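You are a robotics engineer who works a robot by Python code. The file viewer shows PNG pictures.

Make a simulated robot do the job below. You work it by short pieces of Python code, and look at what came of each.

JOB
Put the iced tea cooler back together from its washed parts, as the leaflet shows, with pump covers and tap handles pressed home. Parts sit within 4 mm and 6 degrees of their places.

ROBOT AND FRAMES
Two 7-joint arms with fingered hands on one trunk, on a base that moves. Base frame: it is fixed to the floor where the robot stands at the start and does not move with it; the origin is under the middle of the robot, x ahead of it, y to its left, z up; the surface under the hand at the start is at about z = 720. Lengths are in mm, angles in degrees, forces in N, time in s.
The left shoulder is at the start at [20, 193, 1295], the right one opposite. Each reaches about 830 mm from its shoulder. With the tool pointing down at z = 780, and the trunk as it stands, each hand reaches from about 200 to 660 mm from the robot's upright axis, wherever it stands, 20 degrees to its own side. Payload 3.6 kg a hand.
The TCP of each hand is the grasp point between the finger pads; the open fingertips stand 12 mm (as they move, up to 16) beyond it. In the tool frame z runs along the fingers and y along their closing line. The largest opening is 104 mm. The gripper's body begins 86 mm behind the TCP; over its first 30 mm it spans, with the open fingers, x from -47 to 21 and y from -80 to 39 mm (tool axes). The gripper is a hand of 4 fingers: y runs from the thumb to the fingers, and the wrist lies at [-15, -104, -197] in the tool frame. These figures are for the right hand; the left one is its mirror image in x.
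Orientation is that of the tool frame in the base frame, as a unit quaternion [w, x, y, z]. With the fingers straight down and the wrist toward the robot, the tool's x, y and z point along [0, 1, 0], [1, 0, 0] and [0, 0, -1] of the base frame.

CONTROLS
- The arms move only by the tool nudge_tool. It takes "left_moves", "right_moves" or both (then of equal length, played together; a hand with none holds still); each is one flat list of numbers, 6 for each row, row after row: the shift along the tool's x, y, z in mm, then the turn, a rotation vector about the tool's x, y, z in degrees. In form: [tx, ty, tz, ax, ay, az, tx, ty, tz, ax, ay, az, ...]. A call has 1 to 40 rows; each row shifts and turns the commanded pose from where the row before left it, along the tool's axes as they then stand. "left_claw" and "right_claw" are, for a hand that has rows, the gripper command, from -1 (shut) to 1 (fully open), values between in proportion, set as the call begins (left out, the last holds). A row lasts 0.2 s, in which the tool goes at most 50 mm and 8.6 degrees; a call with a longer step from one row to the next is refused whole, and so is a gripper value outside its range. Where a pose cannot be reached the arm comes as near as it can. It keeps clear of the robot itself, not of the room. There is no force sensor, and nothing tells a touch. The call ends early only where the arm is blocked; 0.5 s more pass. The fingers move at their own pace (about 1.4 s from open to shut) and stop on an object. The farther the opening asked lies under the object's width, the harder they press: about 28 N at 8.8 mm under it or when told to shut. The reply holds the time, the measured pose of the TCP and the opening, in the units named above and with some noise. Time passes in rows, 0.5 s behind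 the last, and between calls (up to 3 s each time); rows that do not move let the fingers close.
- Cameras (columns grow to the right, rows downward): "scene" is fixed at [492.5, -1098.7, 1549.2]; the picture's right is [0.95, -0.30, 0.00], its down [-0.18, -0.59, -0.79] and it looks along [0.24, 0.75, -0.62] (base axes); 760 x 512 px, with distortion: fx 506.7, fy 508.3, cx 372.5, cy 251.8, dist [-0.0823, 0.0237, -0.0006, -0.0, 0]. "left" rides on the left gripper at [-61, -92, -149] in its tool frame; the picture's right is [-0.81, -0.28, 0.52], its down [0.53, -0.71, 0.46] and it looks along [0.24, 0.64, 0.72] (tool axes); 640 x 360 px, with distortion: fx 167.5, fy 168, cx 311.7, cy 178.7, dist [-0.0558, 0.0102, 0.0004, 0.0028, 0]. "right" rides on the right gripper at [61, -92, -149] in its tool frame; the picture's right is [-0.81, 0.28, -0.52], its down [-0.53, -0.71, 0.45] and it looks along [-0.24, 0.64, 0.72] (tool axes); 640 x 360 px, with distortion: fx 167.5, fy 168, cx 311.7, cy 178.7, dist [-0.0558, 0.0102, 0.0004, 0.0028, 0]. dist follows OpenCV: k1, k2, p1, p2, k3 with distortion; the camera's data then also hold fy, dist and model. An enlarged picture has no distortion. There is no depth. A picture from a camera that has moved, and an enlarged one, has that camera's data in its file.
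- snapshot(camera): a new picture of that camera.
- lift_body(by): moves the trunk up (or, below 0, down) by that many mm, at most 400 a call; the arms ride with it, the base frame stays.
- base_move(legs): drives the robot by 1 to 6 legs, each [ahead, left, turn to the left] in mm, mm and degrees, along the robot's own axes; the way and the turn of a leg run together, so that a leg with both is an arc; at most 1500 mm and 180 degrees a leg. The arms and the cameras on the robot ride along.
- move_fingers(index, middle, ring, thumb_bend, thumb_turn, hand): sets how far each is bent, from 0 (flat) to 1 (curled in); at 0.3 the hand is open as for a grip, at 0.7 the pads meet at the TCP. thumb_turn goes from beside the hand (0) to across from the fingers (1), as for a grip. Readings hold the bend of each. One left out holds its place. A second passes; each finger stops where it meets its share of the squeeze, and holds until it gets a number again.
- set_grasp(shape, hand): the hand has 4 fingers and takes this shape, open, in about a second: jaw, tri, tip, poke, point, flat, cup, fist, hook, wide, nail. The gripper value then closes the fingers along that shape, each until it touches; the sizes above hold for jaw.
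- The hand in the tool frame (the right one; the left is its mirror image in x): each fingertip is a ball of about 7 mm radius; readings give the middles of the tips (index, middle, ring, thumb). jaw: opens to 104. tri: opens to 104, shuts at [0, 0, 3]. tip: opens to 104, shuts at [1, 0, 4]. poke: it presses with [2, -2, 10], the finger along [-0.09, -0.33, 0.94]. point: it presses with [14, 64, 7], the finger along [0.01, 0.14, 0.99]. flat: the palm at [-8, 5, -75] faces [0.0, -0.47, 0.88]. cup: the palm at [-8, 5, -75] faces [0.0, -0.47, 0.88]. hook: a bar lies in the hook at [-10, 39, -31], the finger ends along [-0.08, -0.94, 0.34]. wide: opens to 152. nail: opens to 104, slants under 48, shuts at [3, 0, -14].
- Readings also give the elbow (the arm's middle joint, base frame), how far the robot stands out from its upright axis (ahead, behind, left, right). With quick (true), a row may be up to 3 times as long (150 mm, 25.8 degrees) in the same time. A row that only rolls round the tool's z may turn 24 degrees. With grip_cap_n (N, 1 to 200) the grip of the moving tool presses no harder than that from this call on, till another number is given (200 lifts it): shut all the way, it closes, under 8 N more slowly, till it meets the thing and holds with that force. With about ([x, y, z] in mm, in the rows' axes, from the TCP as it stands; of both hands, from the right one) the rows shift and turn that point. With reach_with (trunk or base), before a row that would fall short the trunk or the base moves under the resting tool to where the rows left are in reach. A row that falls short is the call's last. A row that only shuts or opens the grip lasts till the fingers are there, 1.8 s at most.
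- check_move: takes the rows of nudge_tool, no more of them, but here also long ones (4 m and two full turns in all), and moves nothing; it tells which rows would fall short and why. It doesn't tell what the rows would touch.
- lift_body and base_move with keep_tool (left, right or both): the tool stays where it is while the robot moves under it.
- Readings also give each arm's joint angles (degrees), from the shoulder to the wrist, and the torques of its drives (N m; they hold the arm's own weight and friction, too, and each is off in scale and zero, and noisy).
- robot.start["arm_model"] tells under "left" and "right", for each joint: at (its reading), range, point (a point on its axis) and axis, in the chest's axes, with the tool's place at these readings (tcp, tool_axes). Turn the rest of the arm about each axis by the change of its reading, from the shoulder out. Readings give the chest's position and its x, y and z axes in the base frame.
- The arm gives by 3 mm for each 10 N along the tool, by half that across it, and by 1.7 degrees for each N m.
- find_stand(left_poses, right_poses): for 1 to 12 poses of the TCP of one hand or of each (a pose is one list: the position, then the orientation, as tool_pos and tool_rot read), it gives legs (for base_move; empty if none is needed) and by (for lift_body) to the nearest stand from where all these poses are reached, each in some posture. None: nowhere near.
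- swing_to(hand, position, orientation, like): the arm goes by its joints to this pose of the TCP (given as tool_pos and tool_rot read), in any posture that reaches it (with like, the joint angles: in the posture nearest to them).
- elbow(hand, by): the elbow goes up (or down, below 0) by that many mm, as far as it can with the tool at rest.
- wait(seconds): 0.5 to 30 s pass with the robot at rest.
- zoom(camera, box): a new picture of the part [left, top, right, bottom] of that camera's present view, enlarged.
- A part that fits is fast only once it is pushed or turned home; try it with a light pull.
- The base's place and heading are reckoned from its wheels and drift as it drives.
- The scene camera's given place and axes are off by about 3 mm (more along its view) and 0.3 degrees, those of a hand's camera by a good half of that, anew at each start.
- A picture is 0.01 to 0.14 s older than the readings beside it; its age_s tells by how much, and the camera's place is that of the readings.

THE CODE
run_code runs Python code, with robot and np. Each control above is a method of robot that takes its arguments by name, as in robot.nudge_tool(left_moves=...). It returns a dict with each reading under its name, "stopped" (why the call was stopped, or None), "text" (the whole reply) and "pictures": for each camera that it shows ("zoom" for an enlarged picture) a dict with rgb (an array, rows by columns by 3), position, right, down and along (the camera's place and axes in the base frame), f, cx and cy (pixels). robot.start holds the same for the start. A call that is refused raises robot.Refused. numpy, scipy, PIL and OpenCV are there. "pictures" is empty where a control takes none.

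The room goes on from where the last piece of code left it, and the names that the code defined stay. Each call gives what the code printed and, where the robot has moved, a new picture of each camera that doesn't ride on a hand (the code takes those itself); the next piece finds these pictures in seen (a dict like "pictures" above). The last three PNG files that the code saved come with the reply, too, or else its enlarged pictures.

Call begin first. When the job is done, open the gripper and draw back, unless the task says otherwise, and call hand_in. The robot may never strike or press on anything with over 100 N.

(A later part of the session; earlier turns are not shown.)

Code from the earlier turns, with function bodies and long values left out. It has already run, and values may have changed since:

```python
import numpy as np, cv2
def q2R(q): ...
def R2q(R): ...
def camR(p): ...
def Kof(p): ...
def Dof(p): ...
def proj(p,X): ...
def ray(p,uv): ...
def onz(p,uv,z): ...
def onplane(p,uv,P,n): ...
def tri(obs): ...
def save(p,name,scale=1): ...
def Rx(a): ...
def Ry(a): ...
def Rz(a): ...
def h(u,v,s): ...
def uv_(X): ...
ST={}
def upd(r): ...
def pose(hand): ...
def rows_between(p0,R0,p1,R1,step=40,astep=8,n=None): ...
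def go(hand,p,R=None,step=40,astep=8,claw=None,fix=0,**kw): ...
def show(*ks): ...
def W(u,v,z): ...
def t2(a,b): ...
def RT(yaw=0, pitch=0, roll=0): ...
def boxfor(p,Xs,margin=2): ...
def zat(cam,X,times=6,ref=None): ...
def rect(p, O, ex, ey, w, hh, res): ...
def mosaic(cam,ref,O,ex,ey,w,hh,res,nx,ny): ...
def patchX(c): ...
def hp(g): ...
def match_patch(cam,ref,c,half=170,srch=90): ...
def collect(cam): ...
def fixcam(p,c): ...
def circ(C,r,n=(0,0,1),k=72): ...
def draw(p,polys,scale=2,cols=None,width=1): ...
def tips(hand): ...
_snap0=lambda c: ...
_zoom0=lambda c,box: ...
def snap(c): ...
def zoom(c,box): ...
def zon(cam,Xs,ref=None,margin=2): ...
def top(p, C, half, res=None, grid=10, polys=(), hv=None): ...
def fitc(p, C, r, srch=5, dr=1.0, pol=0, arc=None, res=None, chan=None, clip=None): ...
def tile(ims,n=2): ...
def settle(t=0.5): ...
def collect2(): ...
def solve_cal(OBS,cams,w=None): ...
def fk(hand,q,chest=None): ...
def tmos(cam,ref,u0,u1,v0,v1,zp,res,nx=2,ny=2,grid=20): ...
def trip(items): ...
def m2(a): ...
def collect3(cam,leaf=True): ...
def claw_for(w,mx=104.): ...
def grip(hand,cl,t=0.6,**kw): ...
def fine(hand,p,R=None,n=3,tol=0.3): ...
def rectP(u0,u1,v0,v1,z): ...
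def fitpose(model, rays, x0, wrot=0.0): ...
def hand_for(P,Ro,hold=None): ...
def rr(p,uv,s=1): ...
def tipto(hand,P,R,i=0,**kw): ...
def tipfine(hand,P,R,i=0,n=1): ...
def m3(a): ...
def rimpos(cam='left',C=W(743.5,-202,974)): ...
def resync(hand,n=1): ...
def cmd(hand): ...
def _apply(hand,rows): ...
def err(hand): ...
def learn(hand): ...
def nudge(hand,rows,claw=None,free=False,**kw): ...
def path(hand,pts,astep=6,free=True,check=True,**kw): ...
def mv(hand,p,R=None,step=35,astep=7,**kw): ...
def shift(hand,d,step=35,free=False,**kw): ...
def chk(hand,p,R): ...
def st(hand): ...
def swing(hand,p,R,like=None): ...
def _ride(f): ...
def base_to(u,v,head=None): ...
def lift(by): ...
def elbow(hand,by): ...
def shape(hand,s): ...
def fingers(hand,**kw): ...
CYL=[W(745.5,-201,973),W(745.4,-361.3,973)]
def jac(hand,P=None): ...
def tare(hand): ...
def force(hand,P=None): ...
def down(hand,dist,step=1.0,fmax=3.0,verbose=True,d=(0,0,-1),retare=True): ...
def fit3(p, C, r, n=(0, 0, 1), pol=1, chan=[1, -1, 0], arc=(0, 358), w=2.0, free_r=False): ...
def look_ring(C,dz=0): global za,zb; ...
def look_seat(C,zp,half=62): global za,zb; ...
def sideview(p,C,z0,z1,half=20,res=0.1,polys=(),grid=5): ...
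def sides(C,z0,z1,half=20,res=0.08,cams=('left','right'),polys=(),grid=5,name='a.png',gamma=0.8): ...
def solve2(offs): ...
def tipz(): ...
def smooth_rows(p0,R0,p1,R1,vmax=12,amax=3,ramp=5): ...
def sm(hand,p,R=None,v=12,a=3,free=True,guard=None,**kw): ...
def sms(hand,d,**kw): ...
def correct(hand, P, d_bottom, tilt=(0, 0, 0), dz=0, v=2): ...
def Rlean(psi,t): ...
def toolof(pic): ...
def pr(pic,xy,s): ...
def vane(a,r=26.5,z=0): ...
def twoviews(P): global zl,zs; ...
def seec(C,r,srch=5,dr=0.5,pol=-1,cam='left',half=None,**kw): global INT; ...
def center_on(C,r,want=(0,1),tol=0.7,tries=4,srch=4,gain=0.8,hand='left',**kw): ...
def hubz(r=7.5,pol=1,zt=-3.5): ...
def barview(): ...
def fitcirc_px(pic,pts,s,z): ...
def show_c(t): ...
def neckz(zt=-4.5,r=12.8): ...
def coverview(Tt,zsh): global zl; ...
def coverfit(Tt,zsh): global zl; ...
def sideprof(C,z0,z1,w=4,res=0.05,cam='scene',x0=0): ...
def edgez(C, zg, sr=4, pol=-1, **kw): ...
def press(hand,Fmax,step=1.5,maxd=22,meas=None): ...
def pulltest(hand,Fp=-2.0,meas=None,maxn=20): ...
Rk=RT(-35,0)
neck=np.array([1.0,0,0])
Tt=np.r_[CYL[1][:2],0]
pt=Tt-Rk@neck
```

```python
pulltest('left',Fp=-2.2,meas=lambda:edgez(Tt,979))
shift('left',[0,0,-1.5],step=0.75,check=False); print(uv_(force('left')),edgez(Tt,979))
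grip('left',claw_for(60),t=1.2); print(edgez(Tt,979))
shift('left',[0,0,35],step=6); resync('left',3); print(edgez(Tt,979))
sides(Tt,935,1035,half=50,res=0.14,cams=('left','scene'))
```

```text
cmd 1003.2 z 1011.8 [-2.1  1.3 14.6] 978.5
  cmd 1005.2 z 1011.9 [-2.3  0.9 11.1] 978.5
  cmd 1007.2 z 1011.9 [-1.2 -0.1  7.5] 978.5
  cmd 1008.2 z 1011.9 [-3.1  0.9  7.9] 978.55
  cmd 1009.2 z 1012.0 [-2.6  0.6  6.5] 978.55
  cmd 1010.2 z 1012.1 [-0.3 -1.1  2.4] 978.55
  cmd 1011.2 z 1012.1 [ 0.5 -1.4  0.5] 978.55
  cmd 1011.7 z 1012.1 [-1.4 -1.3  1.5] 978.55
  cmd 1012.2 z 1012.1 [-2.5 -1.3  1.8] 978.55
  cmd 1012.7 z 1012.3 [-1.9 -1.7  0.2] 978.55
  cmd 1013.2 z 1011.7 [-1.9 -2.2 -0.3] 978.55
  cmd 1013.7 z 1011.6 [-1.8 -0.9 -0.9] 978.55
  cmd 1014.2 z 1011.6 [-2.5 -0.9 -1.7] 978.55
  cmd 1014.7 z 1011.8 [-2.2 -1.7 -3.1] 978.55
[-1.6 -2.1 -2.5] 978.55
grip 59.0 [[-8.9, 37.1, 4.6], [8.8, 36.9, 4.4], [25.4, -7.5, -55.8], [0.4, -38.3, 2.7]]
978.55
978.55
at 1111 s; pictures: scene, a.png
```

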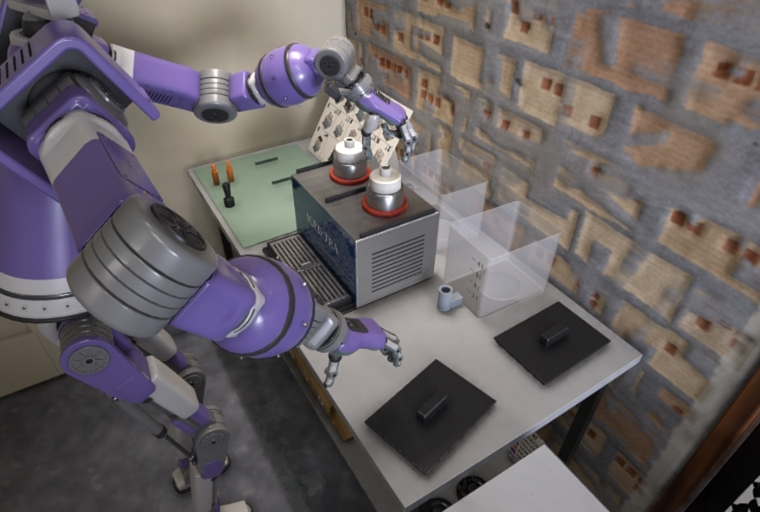

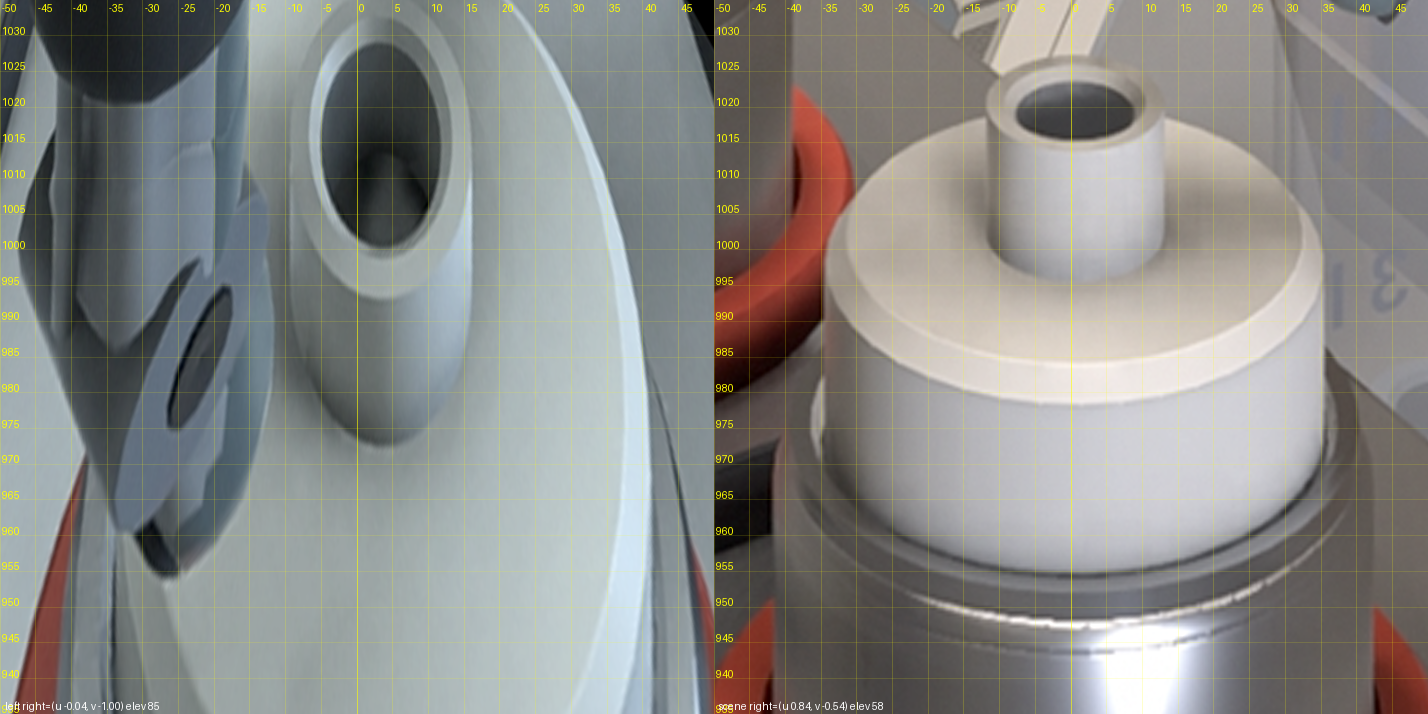

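```python
path('left',[(cmd('left')[0]+[0,0,20],None,12),(W(650,-330,1075),RT(-30),25),(W(680,0,1050),RT(-5),30)]); st('left')
for P,yaw in [(W(803,-28,797),0),(W(803,-28,797),-15),(W(803,52,797),0),(W(803,52,797),15),(W(745,-201,1110),-20),(W(745,-201,1110),-35),(W(745,-361,1110),-35),(W(745,-361,1070),-35)]:
    print(uv_(P),yaw,chk('left',P,RT(yaw))[:260].replace('\n',' '))
```

```text
left [ 683.9    2.1 1049.6] err [ 2.9  1.6 -0.3] [-0.1 -0.4 -0.2] w 59.0 q [ 47  50 -21 106  47 -81  21] elb [ 334  132 1136]
[803. -28. 797.] 0 every row is in reach left fingertips at the last pose, as now bent (base frame): [[828.0, 160.0, 793.0], [824.0, 177.0, 793.0], [777.0, 182.0, 853.0], [753.0, 151.0, 793.0]]
[803. -28. 797.] -15 every row is in reach left fingertips at the last pose, as now bent (base frame): [[827.0, 150.0, 793.0], [827.0, 168.0, 793.0], [783.0, 185.0, 853.0], [752.0, 161.0, 793.0]]
[803.  52. 797.] 0 left hand would fall short: row 6 (row 6: the arm is stretched; short by 10.0 mm and 0.0 degrees; the last pose is in reach with the trunk moved by -50.0 mm; with reach_with the robot looks for a place from which the rows are in reach) left fingertips at the l
[803.  52. 797.] 15 every row is in reach left fingertips at the last pose, as now bent (base frame): [[808.0, 247.0, 793.0], [800.0, 263.0, 793.0], [753.0, 256.0, 853.0], [738.0, 220.0, 793.0]]
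[ 745. -201. 1110.] -20 every row is in reach left fingertips at the last pose, as now bent (base frame): [[807.0, -35.0, 1106.0], [809.0, -18.0, 1106.0], [767.0, 3.0, 1166.0], [734.0, -18.0, 1106.0]]
[ 745. -201. 1110.] -35 every row is in reach left fingertips at the last pose, as now bent (base frame): [[803.0, -44.0, 1106.0], [809.0, -27.0, 1106.0], [774.0, 4.0, 1166.0], [736.0, -8.0, 1106.0]]
[ 745. -361. 1110.] -35 every row is in reach left fingertips at the last pose, as now bent (base frame): [[840.0, -200.0, 1106.0], [846.0, -183.0, 1106.0], [811.0, -152.0, 1166.0], [773.0, -164.0, 1106.0]]
[ 745. -361. 1070.] -35 every row is in reach left fingertips at the last pose, as now bent (base frame): [[840.0, -200.0, 1066.0], [847.0, -183.0, 1066.0], [811.0, -152.0, 1126.0], [774.0, -164.0, 1066.0]]
at 1115 s; pictures: scene
```

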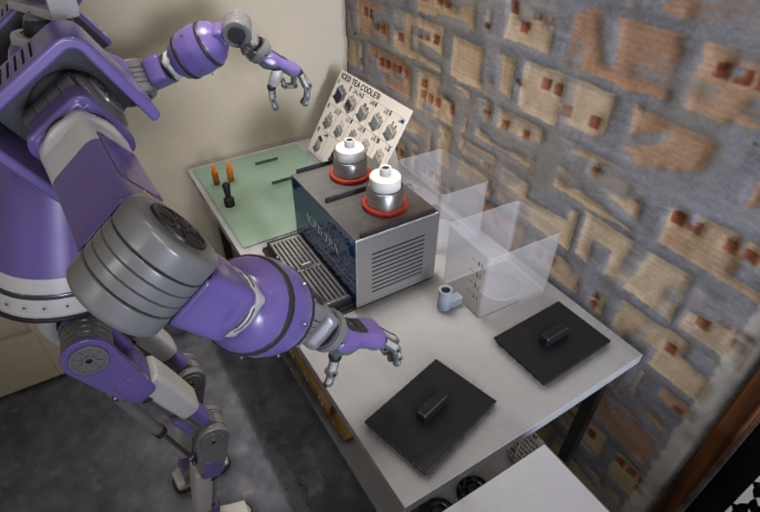

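```python
base_to(205,-272); st('left'); st('right')
Rk=RT(-17,0); grip('left',claw_for(44))
path('left',[(W(780,-10,930),Rk,25),(W(802,-29,835),Rk,15)]); st('left')
P=W(802.7,-28,809)
zl=zat('left',P-[0,0,25],4); save(zl,'a.png',2)
save(top(zl,P,30,0.1,5),'b.png')
```

```text
base [ 210.  -273.2] 13.4
left [ 720.4   18.3 1050.1] err [ 2.9  1.6 -0.3] [-0.1 -0.4 -0.2] w 59.0 q [ 47  50 -21 106  47 -81  21] elb [ 373  153 1136]
right [ 517.4 -671.1  857.3] err [ 0.3 -0.4  1.4] [-0.  -0.2  0. ] w 103.9 q [ 43  91 -84 116  -2 -24  92] elb [ 250 -775 1275]
grip 44.0 [[-9.0, 28.9, 4.2], [8.8, 28.3, 4.1], [24.1, -7.4, -55.0], [0.2, -30.3, 2.9]]
left [807.4 -28.5 835.7] err [4.  0.4 0.5] [-0.1 -0.2 -0.1] w 44.0 q [ 51  27 -33  58  46 -48 -10] elb [ 426   47 1083]
at 1121 s; pictures: scene, a.png, b.png
```

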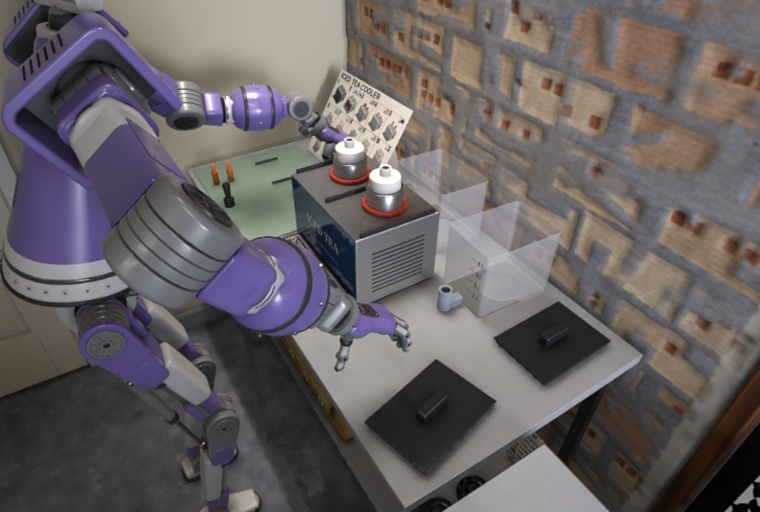

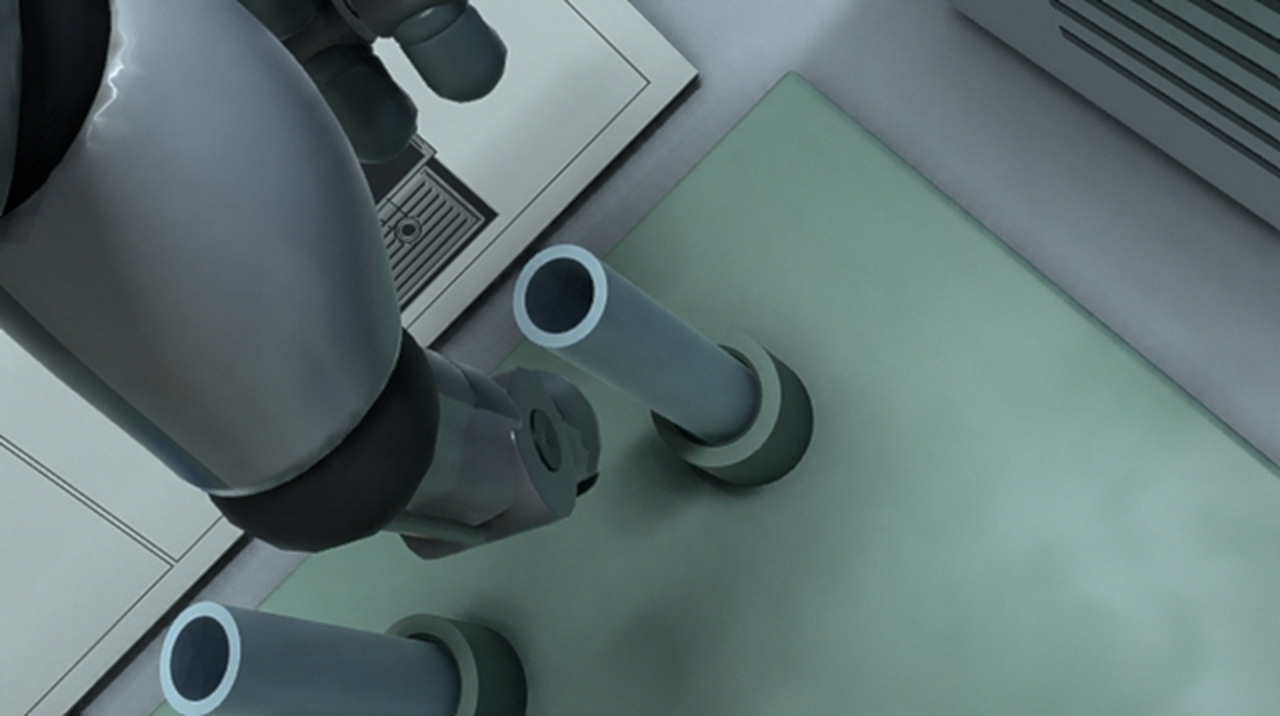

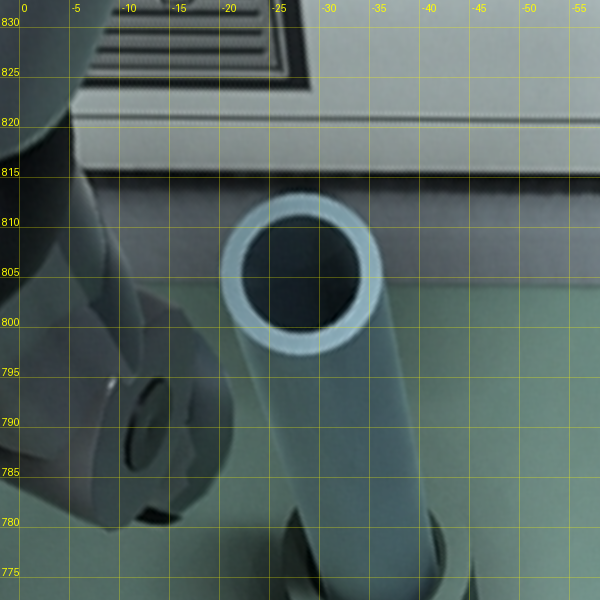

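```python
resync('left',2)
c,im=center_on(W(805.3,-28.2,809),6.0,want=(0,0),srch=3,tries=2,dr=0.3,pol=1,half=25)
shift('left',[0,0,810-cmd('left')[0][2]],step=5)
c,im=center_on(c,6.0,want=(0,0),srch=4,tries=2,dr=0.3,pol=1,half=25)
shift('left',[0,0,795-cmd('left')[0][2]],step=4)
c,im=center_on(c,6.0,want=(0,0),srch=4,tries=2,dr=0.3,pol=1,half=25)
st('left'); save(tile([im,zat('left',pose('left')[0]-[0,0,15],4)['rgb']],2),'a.png')
```

```text
seen [805.3 -28.1 809. ] 5.96 0.84 in tool [-1.8 -0.8 24.5]
seen [804.8 -30.1 809. ] 5.94 0.81 in tool [-0.5  0.  23.9]
seen [803.9 -30.3 809. ] 5.92 0.78 in tool [-0.5  0.7 -3. ]
seen [804.5 -30.5 809. ] 5.96 0.79 in tool [-0.6  1.1 -2.7]
seen [805.6 -29.5 809. ] 5.99 0.79 in tool [ 1.1  0.3 -1. ]
seen [804.9 -28.9 809. ] 5.92 0.55 in tool [  0.7  -1.  -17.4]
seen [805.1 -28.2 809. ] 5.94 0.62 in tool [ -0.6  -0.2 -16.9]
left [806.4 -29.3 793. ] err [-0.3  0.9 -2. ] [ 0.1 -0.1  0. ] w 44.0 q [ 51  23 -33  47  48 -41 -17] elb [ 436   26 1077]
at 1126 s; pictures: scene, a.png
```

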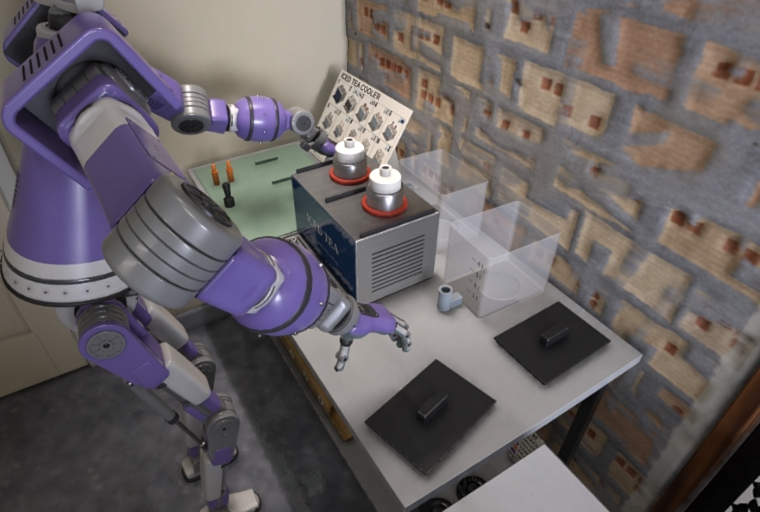

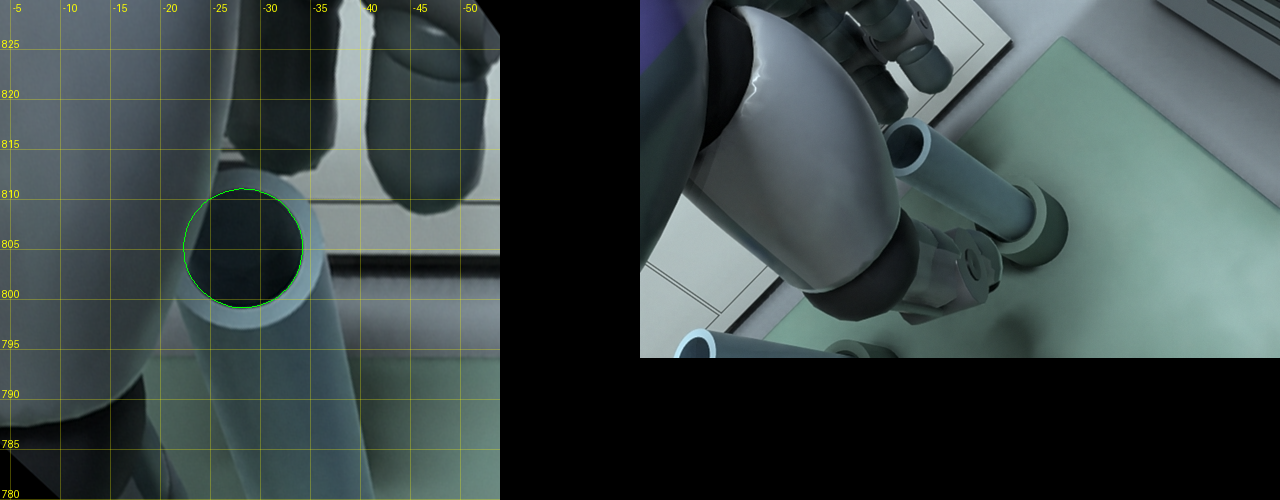

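```python
shift('left',cmd('left')[1]@np.array([0,-1.2,0]),step=1,check=False); tare('left')
grip('left',-1,t=1.8,grip_cap_n=9); print(uv_(force('left')))
def tubez(): return zat('left',pose('left')[0]-[0,0,25],4.5)['rgb'][:,100:540]
im0=tubez()
shift('left',[0,0,8],step=2,check=False); print(ST['left_gripper_width'],ST['left_fingertips'],uv_(force('left')))
settle(6); print(ST['left_gripper_width'],ST['left_fingertips'])
im1=tubez(); save(tile([im0,im1],2),'a.png',1.5)
```

```text
grip 4.3 [[-10.1, 7.3, 5.6], [9.0, 7.2, 3.5], [25.4, -4.4, -65.1], [1.0, -15.4, 2.8]]
[-0.1  0.   0.9]
3.3 [[-8.9, 8.0, 4.9], [9.0, 7.2, 3.5], [25.9, -3.6, -65.9], [-0.4, -15.5, 2.6]] [ 0.2 -0.2 -0.4]
4.0 [[-8.8, 7.4, 4.3], [8.4, 7.3, 4.6], [25.9, -3.6, -65.9], [-0.4, -15.5, 2.6]]
at 1137 s; pictures: scene, a.png
```

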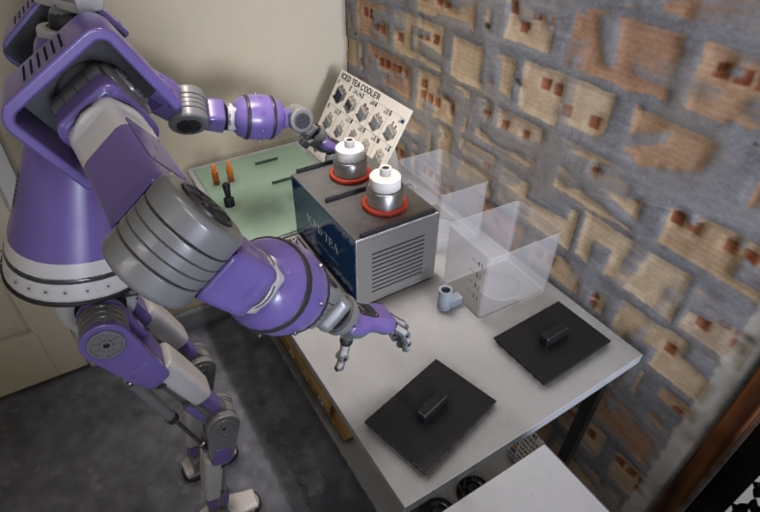

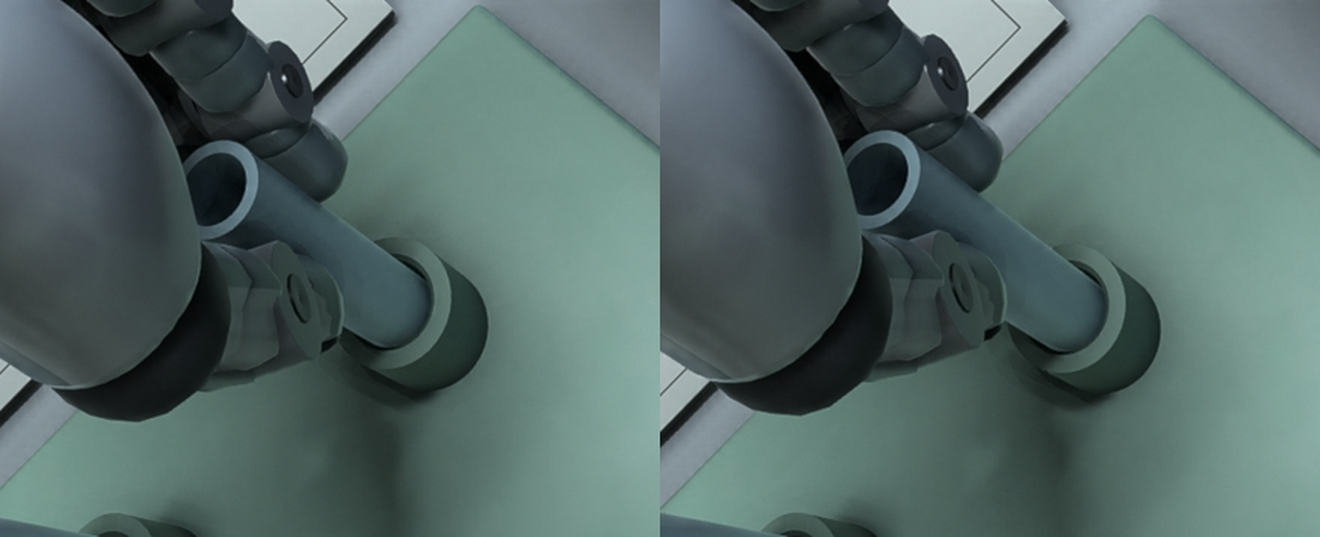

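```python
sms('left',[0,0,30],v=4); print(ST['left_gripper_width'],ST['left_fingertips'])
settle(3); im2=tubez(); print(ST['left_gripper_width'],ST['left_fingertips'])
save(tile([im1,im2],2),'b.png',1.3)
assert ST['left_gripper_width']>1.5
sm('left',W(740,-10,1000),RT(-20),v=14,guard=1); sm('left',W(665,-100,1105),RT(-25),v=14,guard=1); st('left')
Rk=RT(-35)
sm('left',W(670,-345,1105),Rk,v=14,guard=1)
Tt=np.r_[CYL[1][:2],0]; pt=Tt+W(0,-2,0); pt[2]=1100
sm('left',pt,Rk,v=10,guard=1); st('left'); print(ST['left_fingertips'])
sides(Tt,1000,1125,half=30,res=0.14,cams=('left','scene'))
```

```text
2.9 [[-10.4, 7.5, 5.3], [8.4, 6.8, 4.4], [25.9, -3.6, -65.9], [-0.4, -15.5, 2.6]]
4.6 [[-10.4, 7.5, 5.3], [9.0, 6.4, 4.8], [25.9, -3.6, -65.9], [-0.4, -15.5, 2.6]]
left [ 664.6  -98.1 1105.2] err [-0.3  1.6  0.2] [-0.2  0.   0. ] w 4.4 q [ 55  44 -26 121  56 -92  21] elb [ 406  129 1140]
left [ 743.8 -362.5 1100.7] err [-1.3  0.7  0.6] [-0.1  0.1 -0.2] w 4.4 q [ 79   7 -55  84  44 -83  25] elb [ 526  -65 1182]
[[-10.4, 7.5, 5.3], [9.0, 6.4, 4.8], [25.9, -3.6, -65.9], [-0.4, -15.5, 2.6]]
at 1159 s; pictures: scene, b.png, a.png
```

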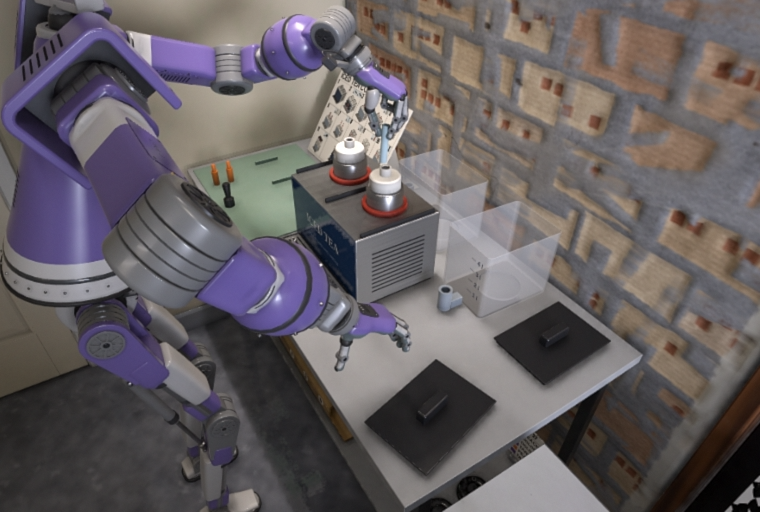

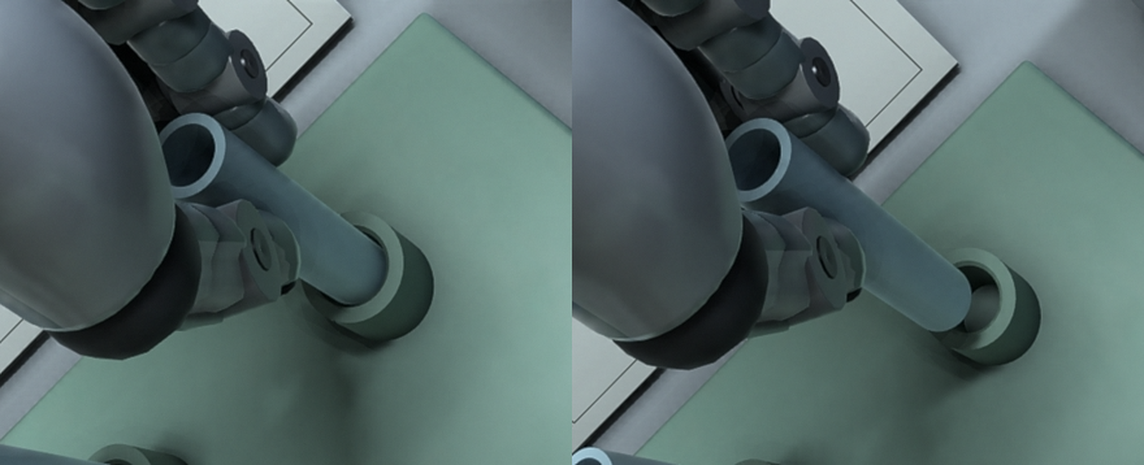

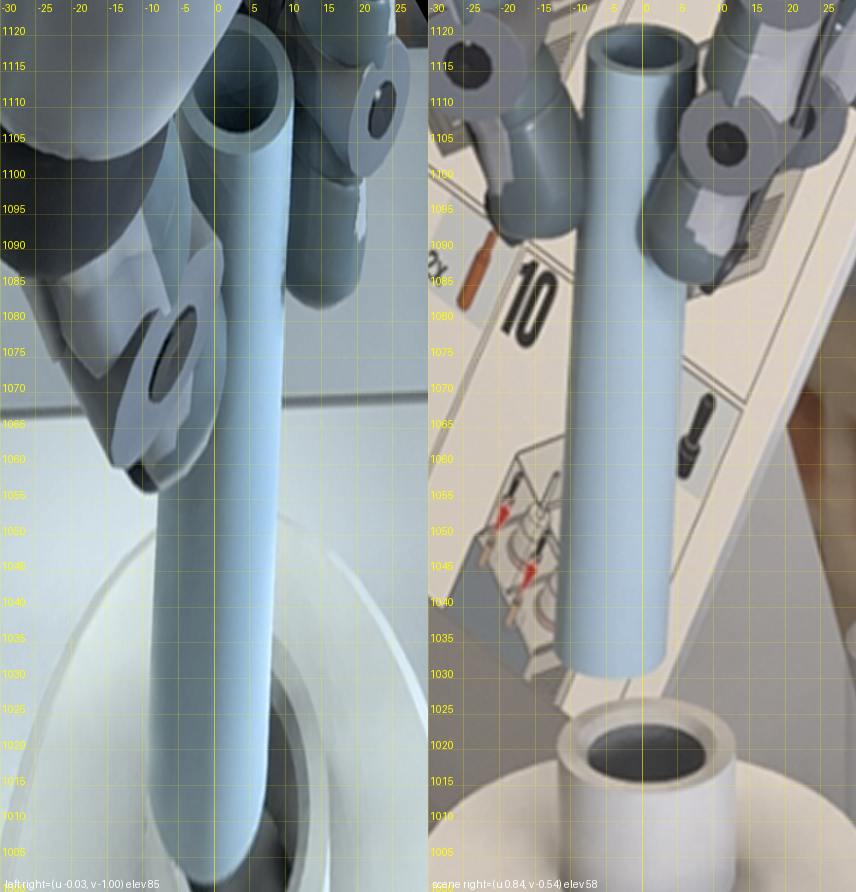

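```python
d=solve2({'left':-4.2,'scene':-5.0}); tl=solve2({'left':0.045,'scene':0.054}); print(uv_(d),uv_(tl*100))
p,R=cmd('left'); correct('left',np.r_[(Tt+d+W(0,-3,0))[:2],1033],d,tilt=tl,dz=-7,v=2); st('left')
sides(Tt,990,1115,half=30,res=0.12,cams=('left','scene'))
```

```text
[-3.2  4.3  0. ] [ 3.5 -4.6  0. ]
left [ 744.5 -364.  1091.4] err [-1.5  0.4 -1.8] [-0.  -0.3 -0.3] w 3.2 q [ 76   8 -55  87  42 -79  26] elb [ 519  -51 1173]
at 1161 s; pictures: scene, a.png
```

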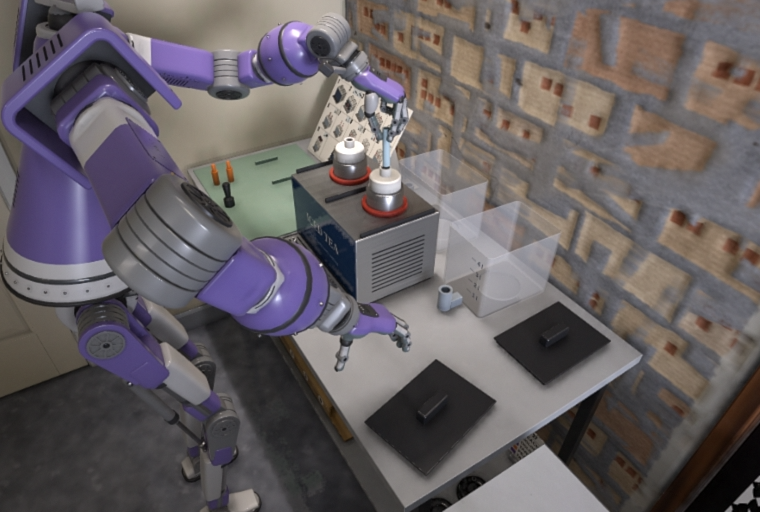

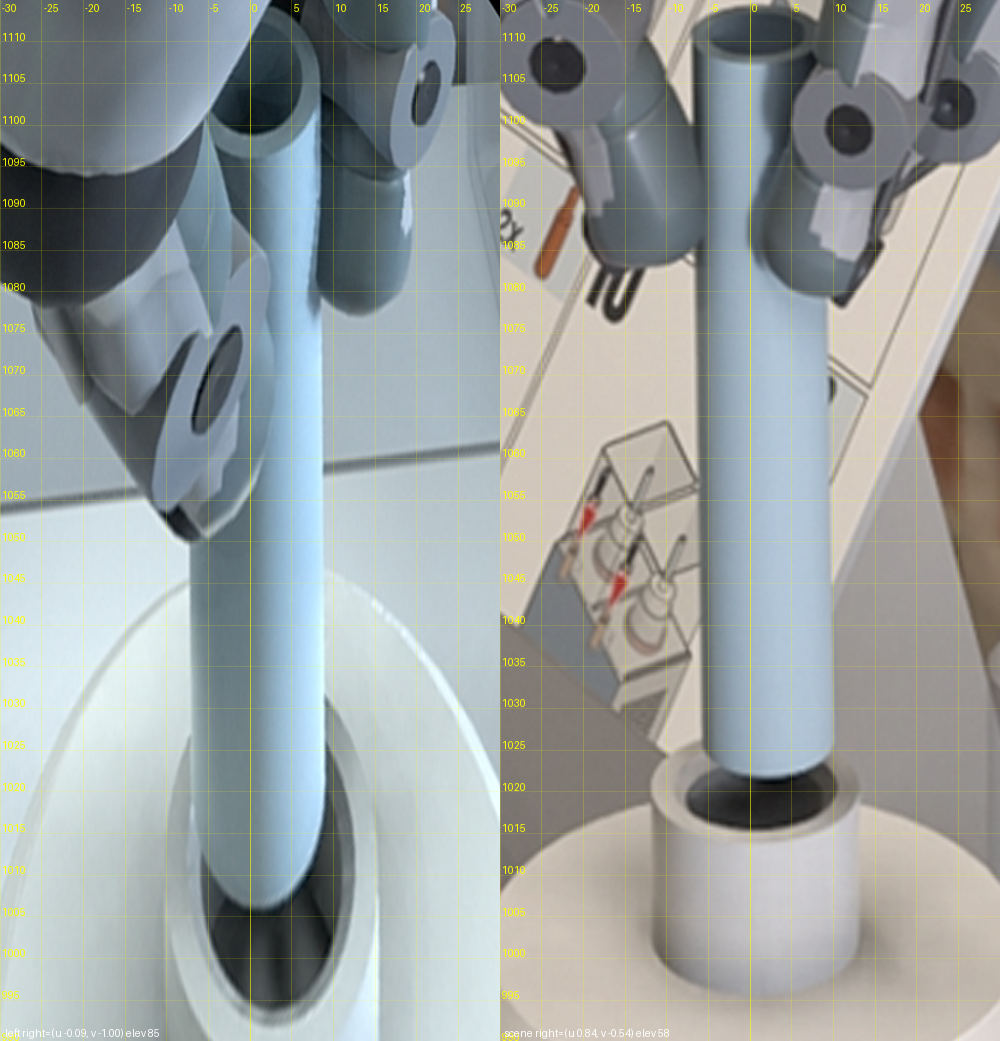

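```python
d=solve2({'left':-1.6,'scene':1.5}); tl=solve2({'left':-0.006,'scene':-0.015}); print(uv_(d),uv_(tl*100))
correct('left',np.r_[(Tt+d+W(0,-3,0))[:2],1026],d*0.9,tilt=tl,dz=-3,v=1.5); st('left')
sides(Tt,990,1115,half=30,res=0.12,cams=('left','scene'))
```

```text
[2.6 1.4 0. ] [-1.3  0.7  0. ]
left [ 743.6 -365.9 1089.4] err [-0.9  0.2 -0.8] [ 0.1 -0.1 -0.3] w 3.4 q [ 76   8 -55  86  42 -80  26] elb [ 521  -62 1168]
at 1163 s; pictures: scene, a.png
```

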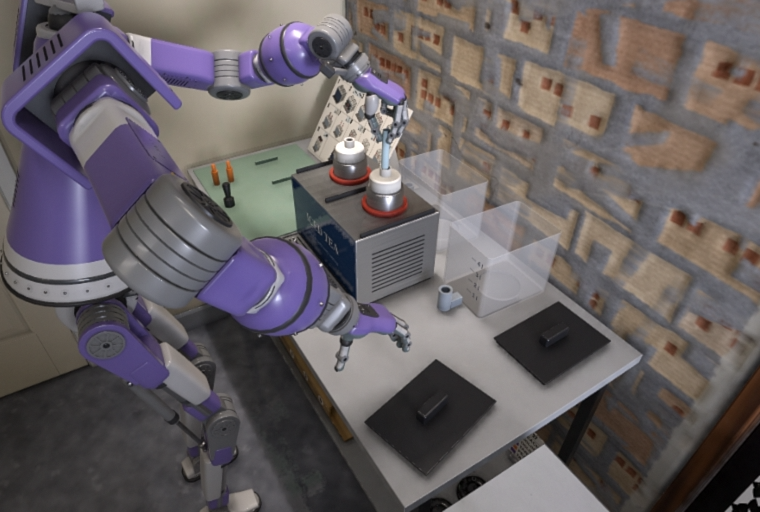

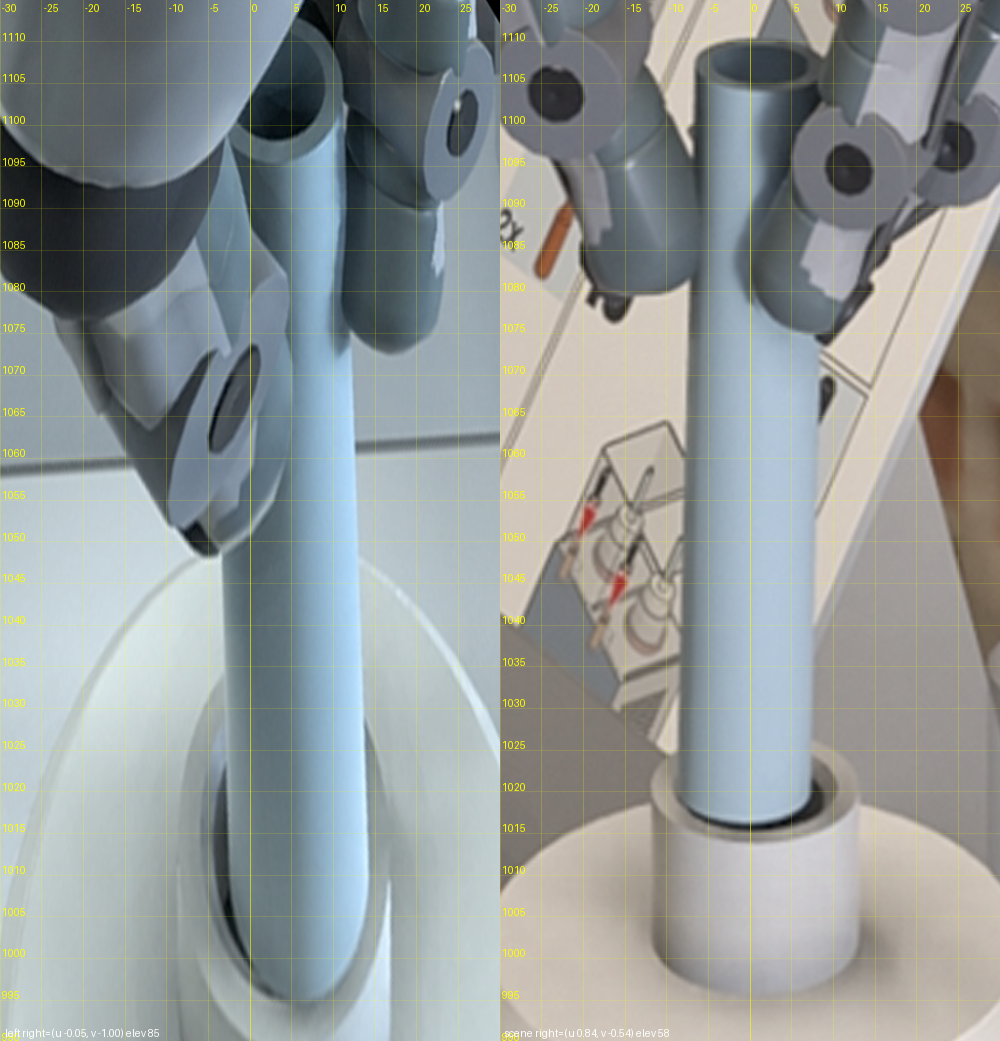

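```python
d=solve2({'left':1.7,'scene':-1.3}); print(uv_(d))
shift('left',-d*0.8+[0,0,0.5],step=0.8,check=False); st('left')
sides(Tt,990,1115,half=30,res=0.12,cams=('left','scene'))
```

```text
[-2.5 -1.6  0. ]
left [ 746.3 -363.8 1089. ] err [-0.3  1.1 -1.7] [ 0.1 -0.1 -0.3] w 3.4 q [ 76   8 -55  86  43 -80  25] elb [ 519  -58 1169]
at 1164 s; pictures: scene, a.png
```

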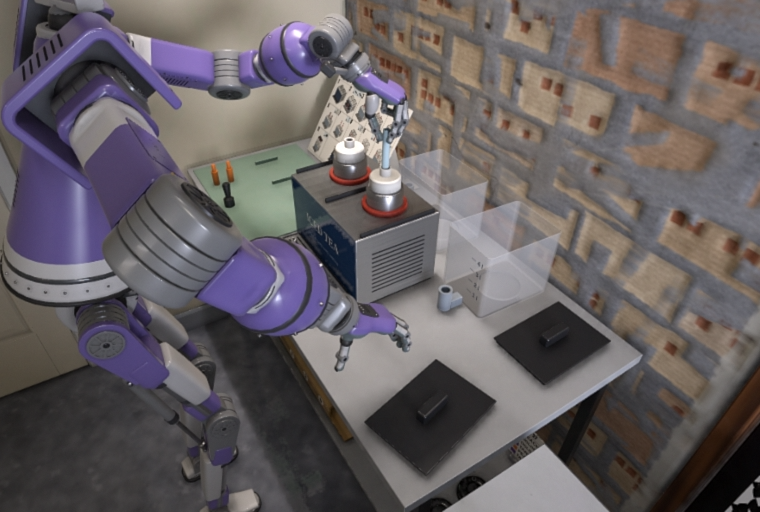

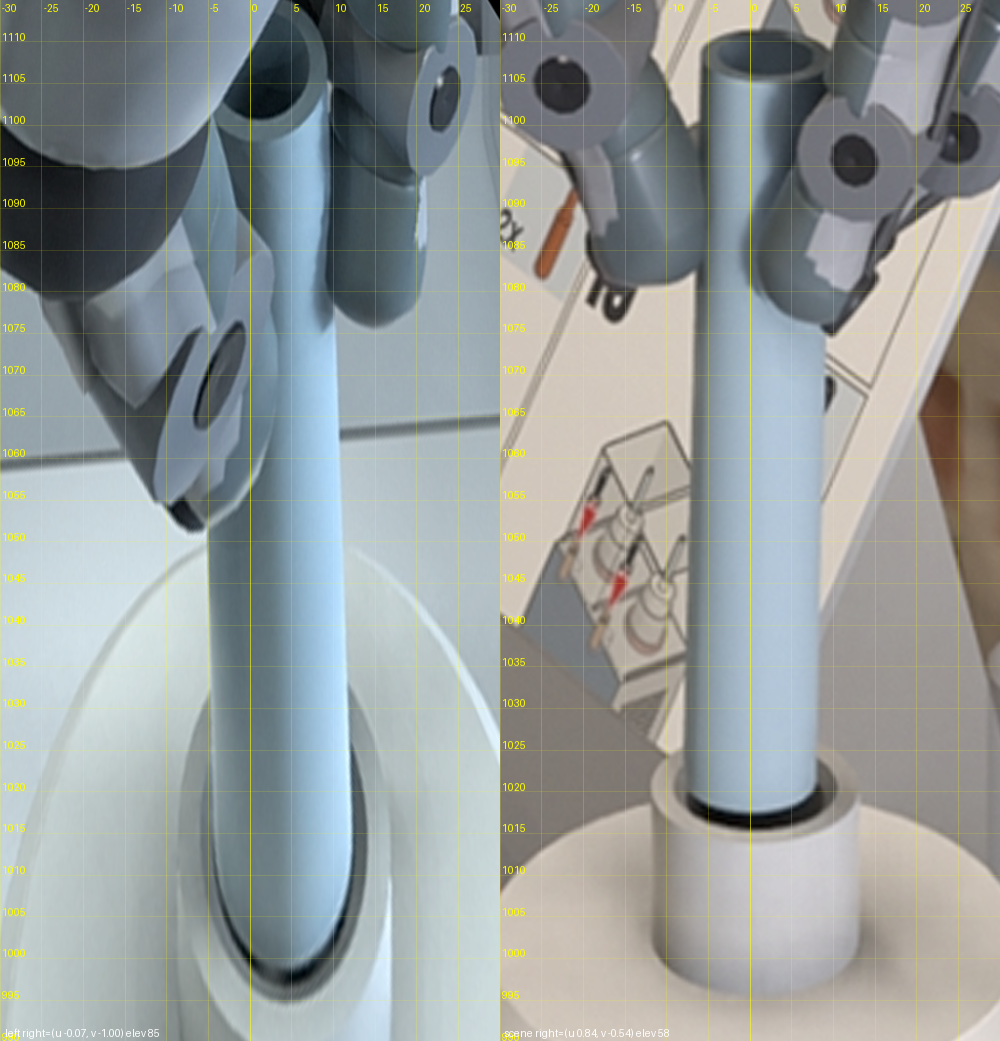

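```python
hit=down('left',6,1.5,fmax=2.0); print(hit)
if not hit:
    dt=solve2({'left':-2.2,'scene':1.0}); print(uv_(dt))
    shift('left',-dt*0.6+[0,0,-2],step=1,check=False); print(uv_(force('left')))
    hit=down('left',16,1.5,fmax=3.0,retare=False); print(hit)
sides(Tt,990,1115,half=30,res=0.12,cams=('left','scene'))
```

```text
cmd z 1089.2 z 1087.7 err [-0.6  1.  -1.5] F [-0.8  0.4  0.6]
  cmd z 1087.7 z 1087.1 err [-2.3  0.  -0.6] F [-0.6  0.3  0.2]
  cmd z 1086.2 z 1086.4 err [-1.3  0.9  0.2] F [-0.5  0.3  0.5]
  cmd z 1084.7 z 1084.1 err [-1.   1.1 -0.6] F [-0.5  0.2  0.3]
False
[2.5 2.  0. ]
[-0.4  0.4  0.2]
  cmd z 1081.2 z 1080.2 err [-1. -0. -1.] F [-0.1  0.4  0.3]
  cmd z 1079.7 z 1077.5 err [-1.6 -0.7 -2.2] F [ 0.2 -0.2  0.4]
  cmd z 1078.2 z 1077.3 err [-1.  -0.2 -0.9] F [-0.4  0.5  0.6]
  cmd z 1076.7 z 1076.6 err [-1.8 -1.1 -0.1] F [-0.1  0.1  0.2]
  cmd z 1075.2 z 1075.2 err [-0.3 -0.1 -0. ] F [-0.8  0.3  0.4]
  cmd z 1073.7 z 1073.1 err [-1.1  0.1 -0.6] F [-0.8  0.4  0.8]
  cmd z 1072.2 z 1070.3 err [-1.6  0.5 -1.9] F [-0.9  0.5  0.7]
  cmd z 1070.7 z 1070.3 err [-0.3  0.2 -0.4] F [-0.9  0.5  0.8]
  cmd z 1069.2 z 1069.7 err [-0.7 -0.1  0.5] F [-0.2  0.   0.5]
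  cmd z 1067.7 z 1069.5 err [-0.8 -0.1  1.8] F [-0.9  0.6  3.6]
True
at 1175 s; pictures: scene, a.png
```

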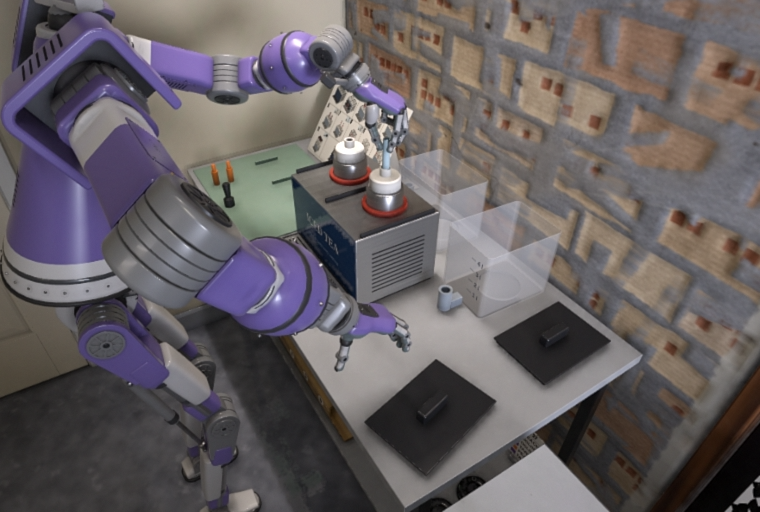

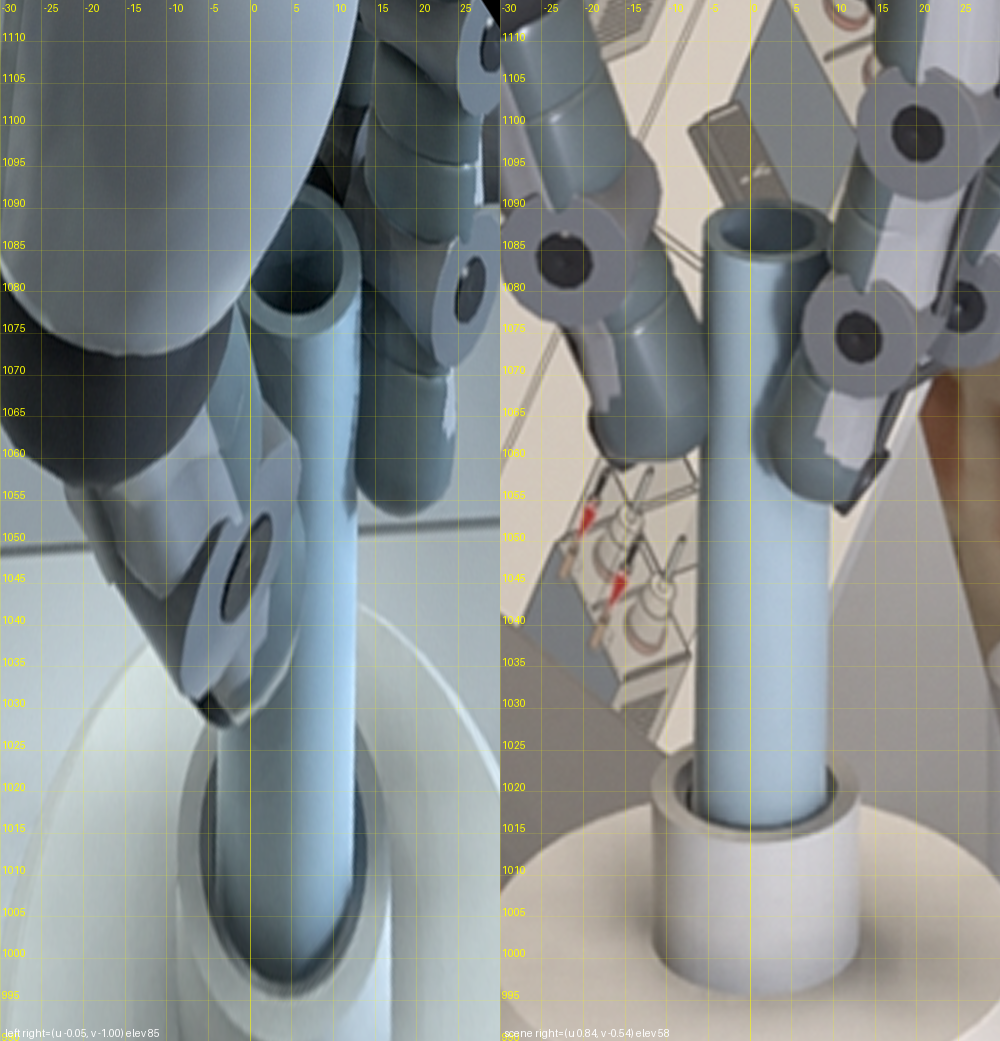

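```python
down('left',2,1.0,fmax=7,retare=False)
shift('left',[0,0,2],step=1,check=False)
grip('left',claw_for(50),t=1.2)
shift('left',[0,0,50],step=8); resync('left',2)
sides(Tt,990,1115,half=30,res=0.14,cams=('left','scene'),name='b.png')
Rk=RT(0)
path('left',[(W(665,-340,1125),RT(-35),20),(W(660,-100,1110),RT(-20),30),(W(760,45,950),Rk,30),(W(804,51,835),Rk,15)],claw=claw_for(44)); st('left')
c,im=center_on(W(805.3,51.5,810),6.0,want=(0,1),srch=5,tries=2,dr=0.3,pol=1,half=25); save(im,'a.png')
```

```text
cmd z 1066.7 z 1069.4 err [-0.9 -0.1  2.7] F [-0.   0.2  3.7]
  cmd z 1065.7 z 1069.3 err [-0.8 -0.2  3.6] F [-0.9  0.8  5.4]
grip 49.8 [[-9.4, 32.2, 4.2], [8.9, 31.7, 4.8], [25.3, -6.5, -56.7], [0.4, -33.1, 2.7]]
left [800.9  52.  835.3] err [-2.1  0.7  0.2] [ 0.1 -0.   0. ] w 43.0 q [ 51  35 -39  58  42 -44  12] elb [ 413   84 1098]
seen [804.7  51.5 810. ] 5.97 0.86 in tool [-0.3  5.5 24.8]
seen [805.1  51.6 810. ] 5.98 0.88 in tool [ 0.9  3.  23.4]
seen [804.9  51.4 810. ] 5.94 0.88 in tool [ 0.5  0.2 22. ]
at 1189 s; pictures: scene, b.png, a.png
```

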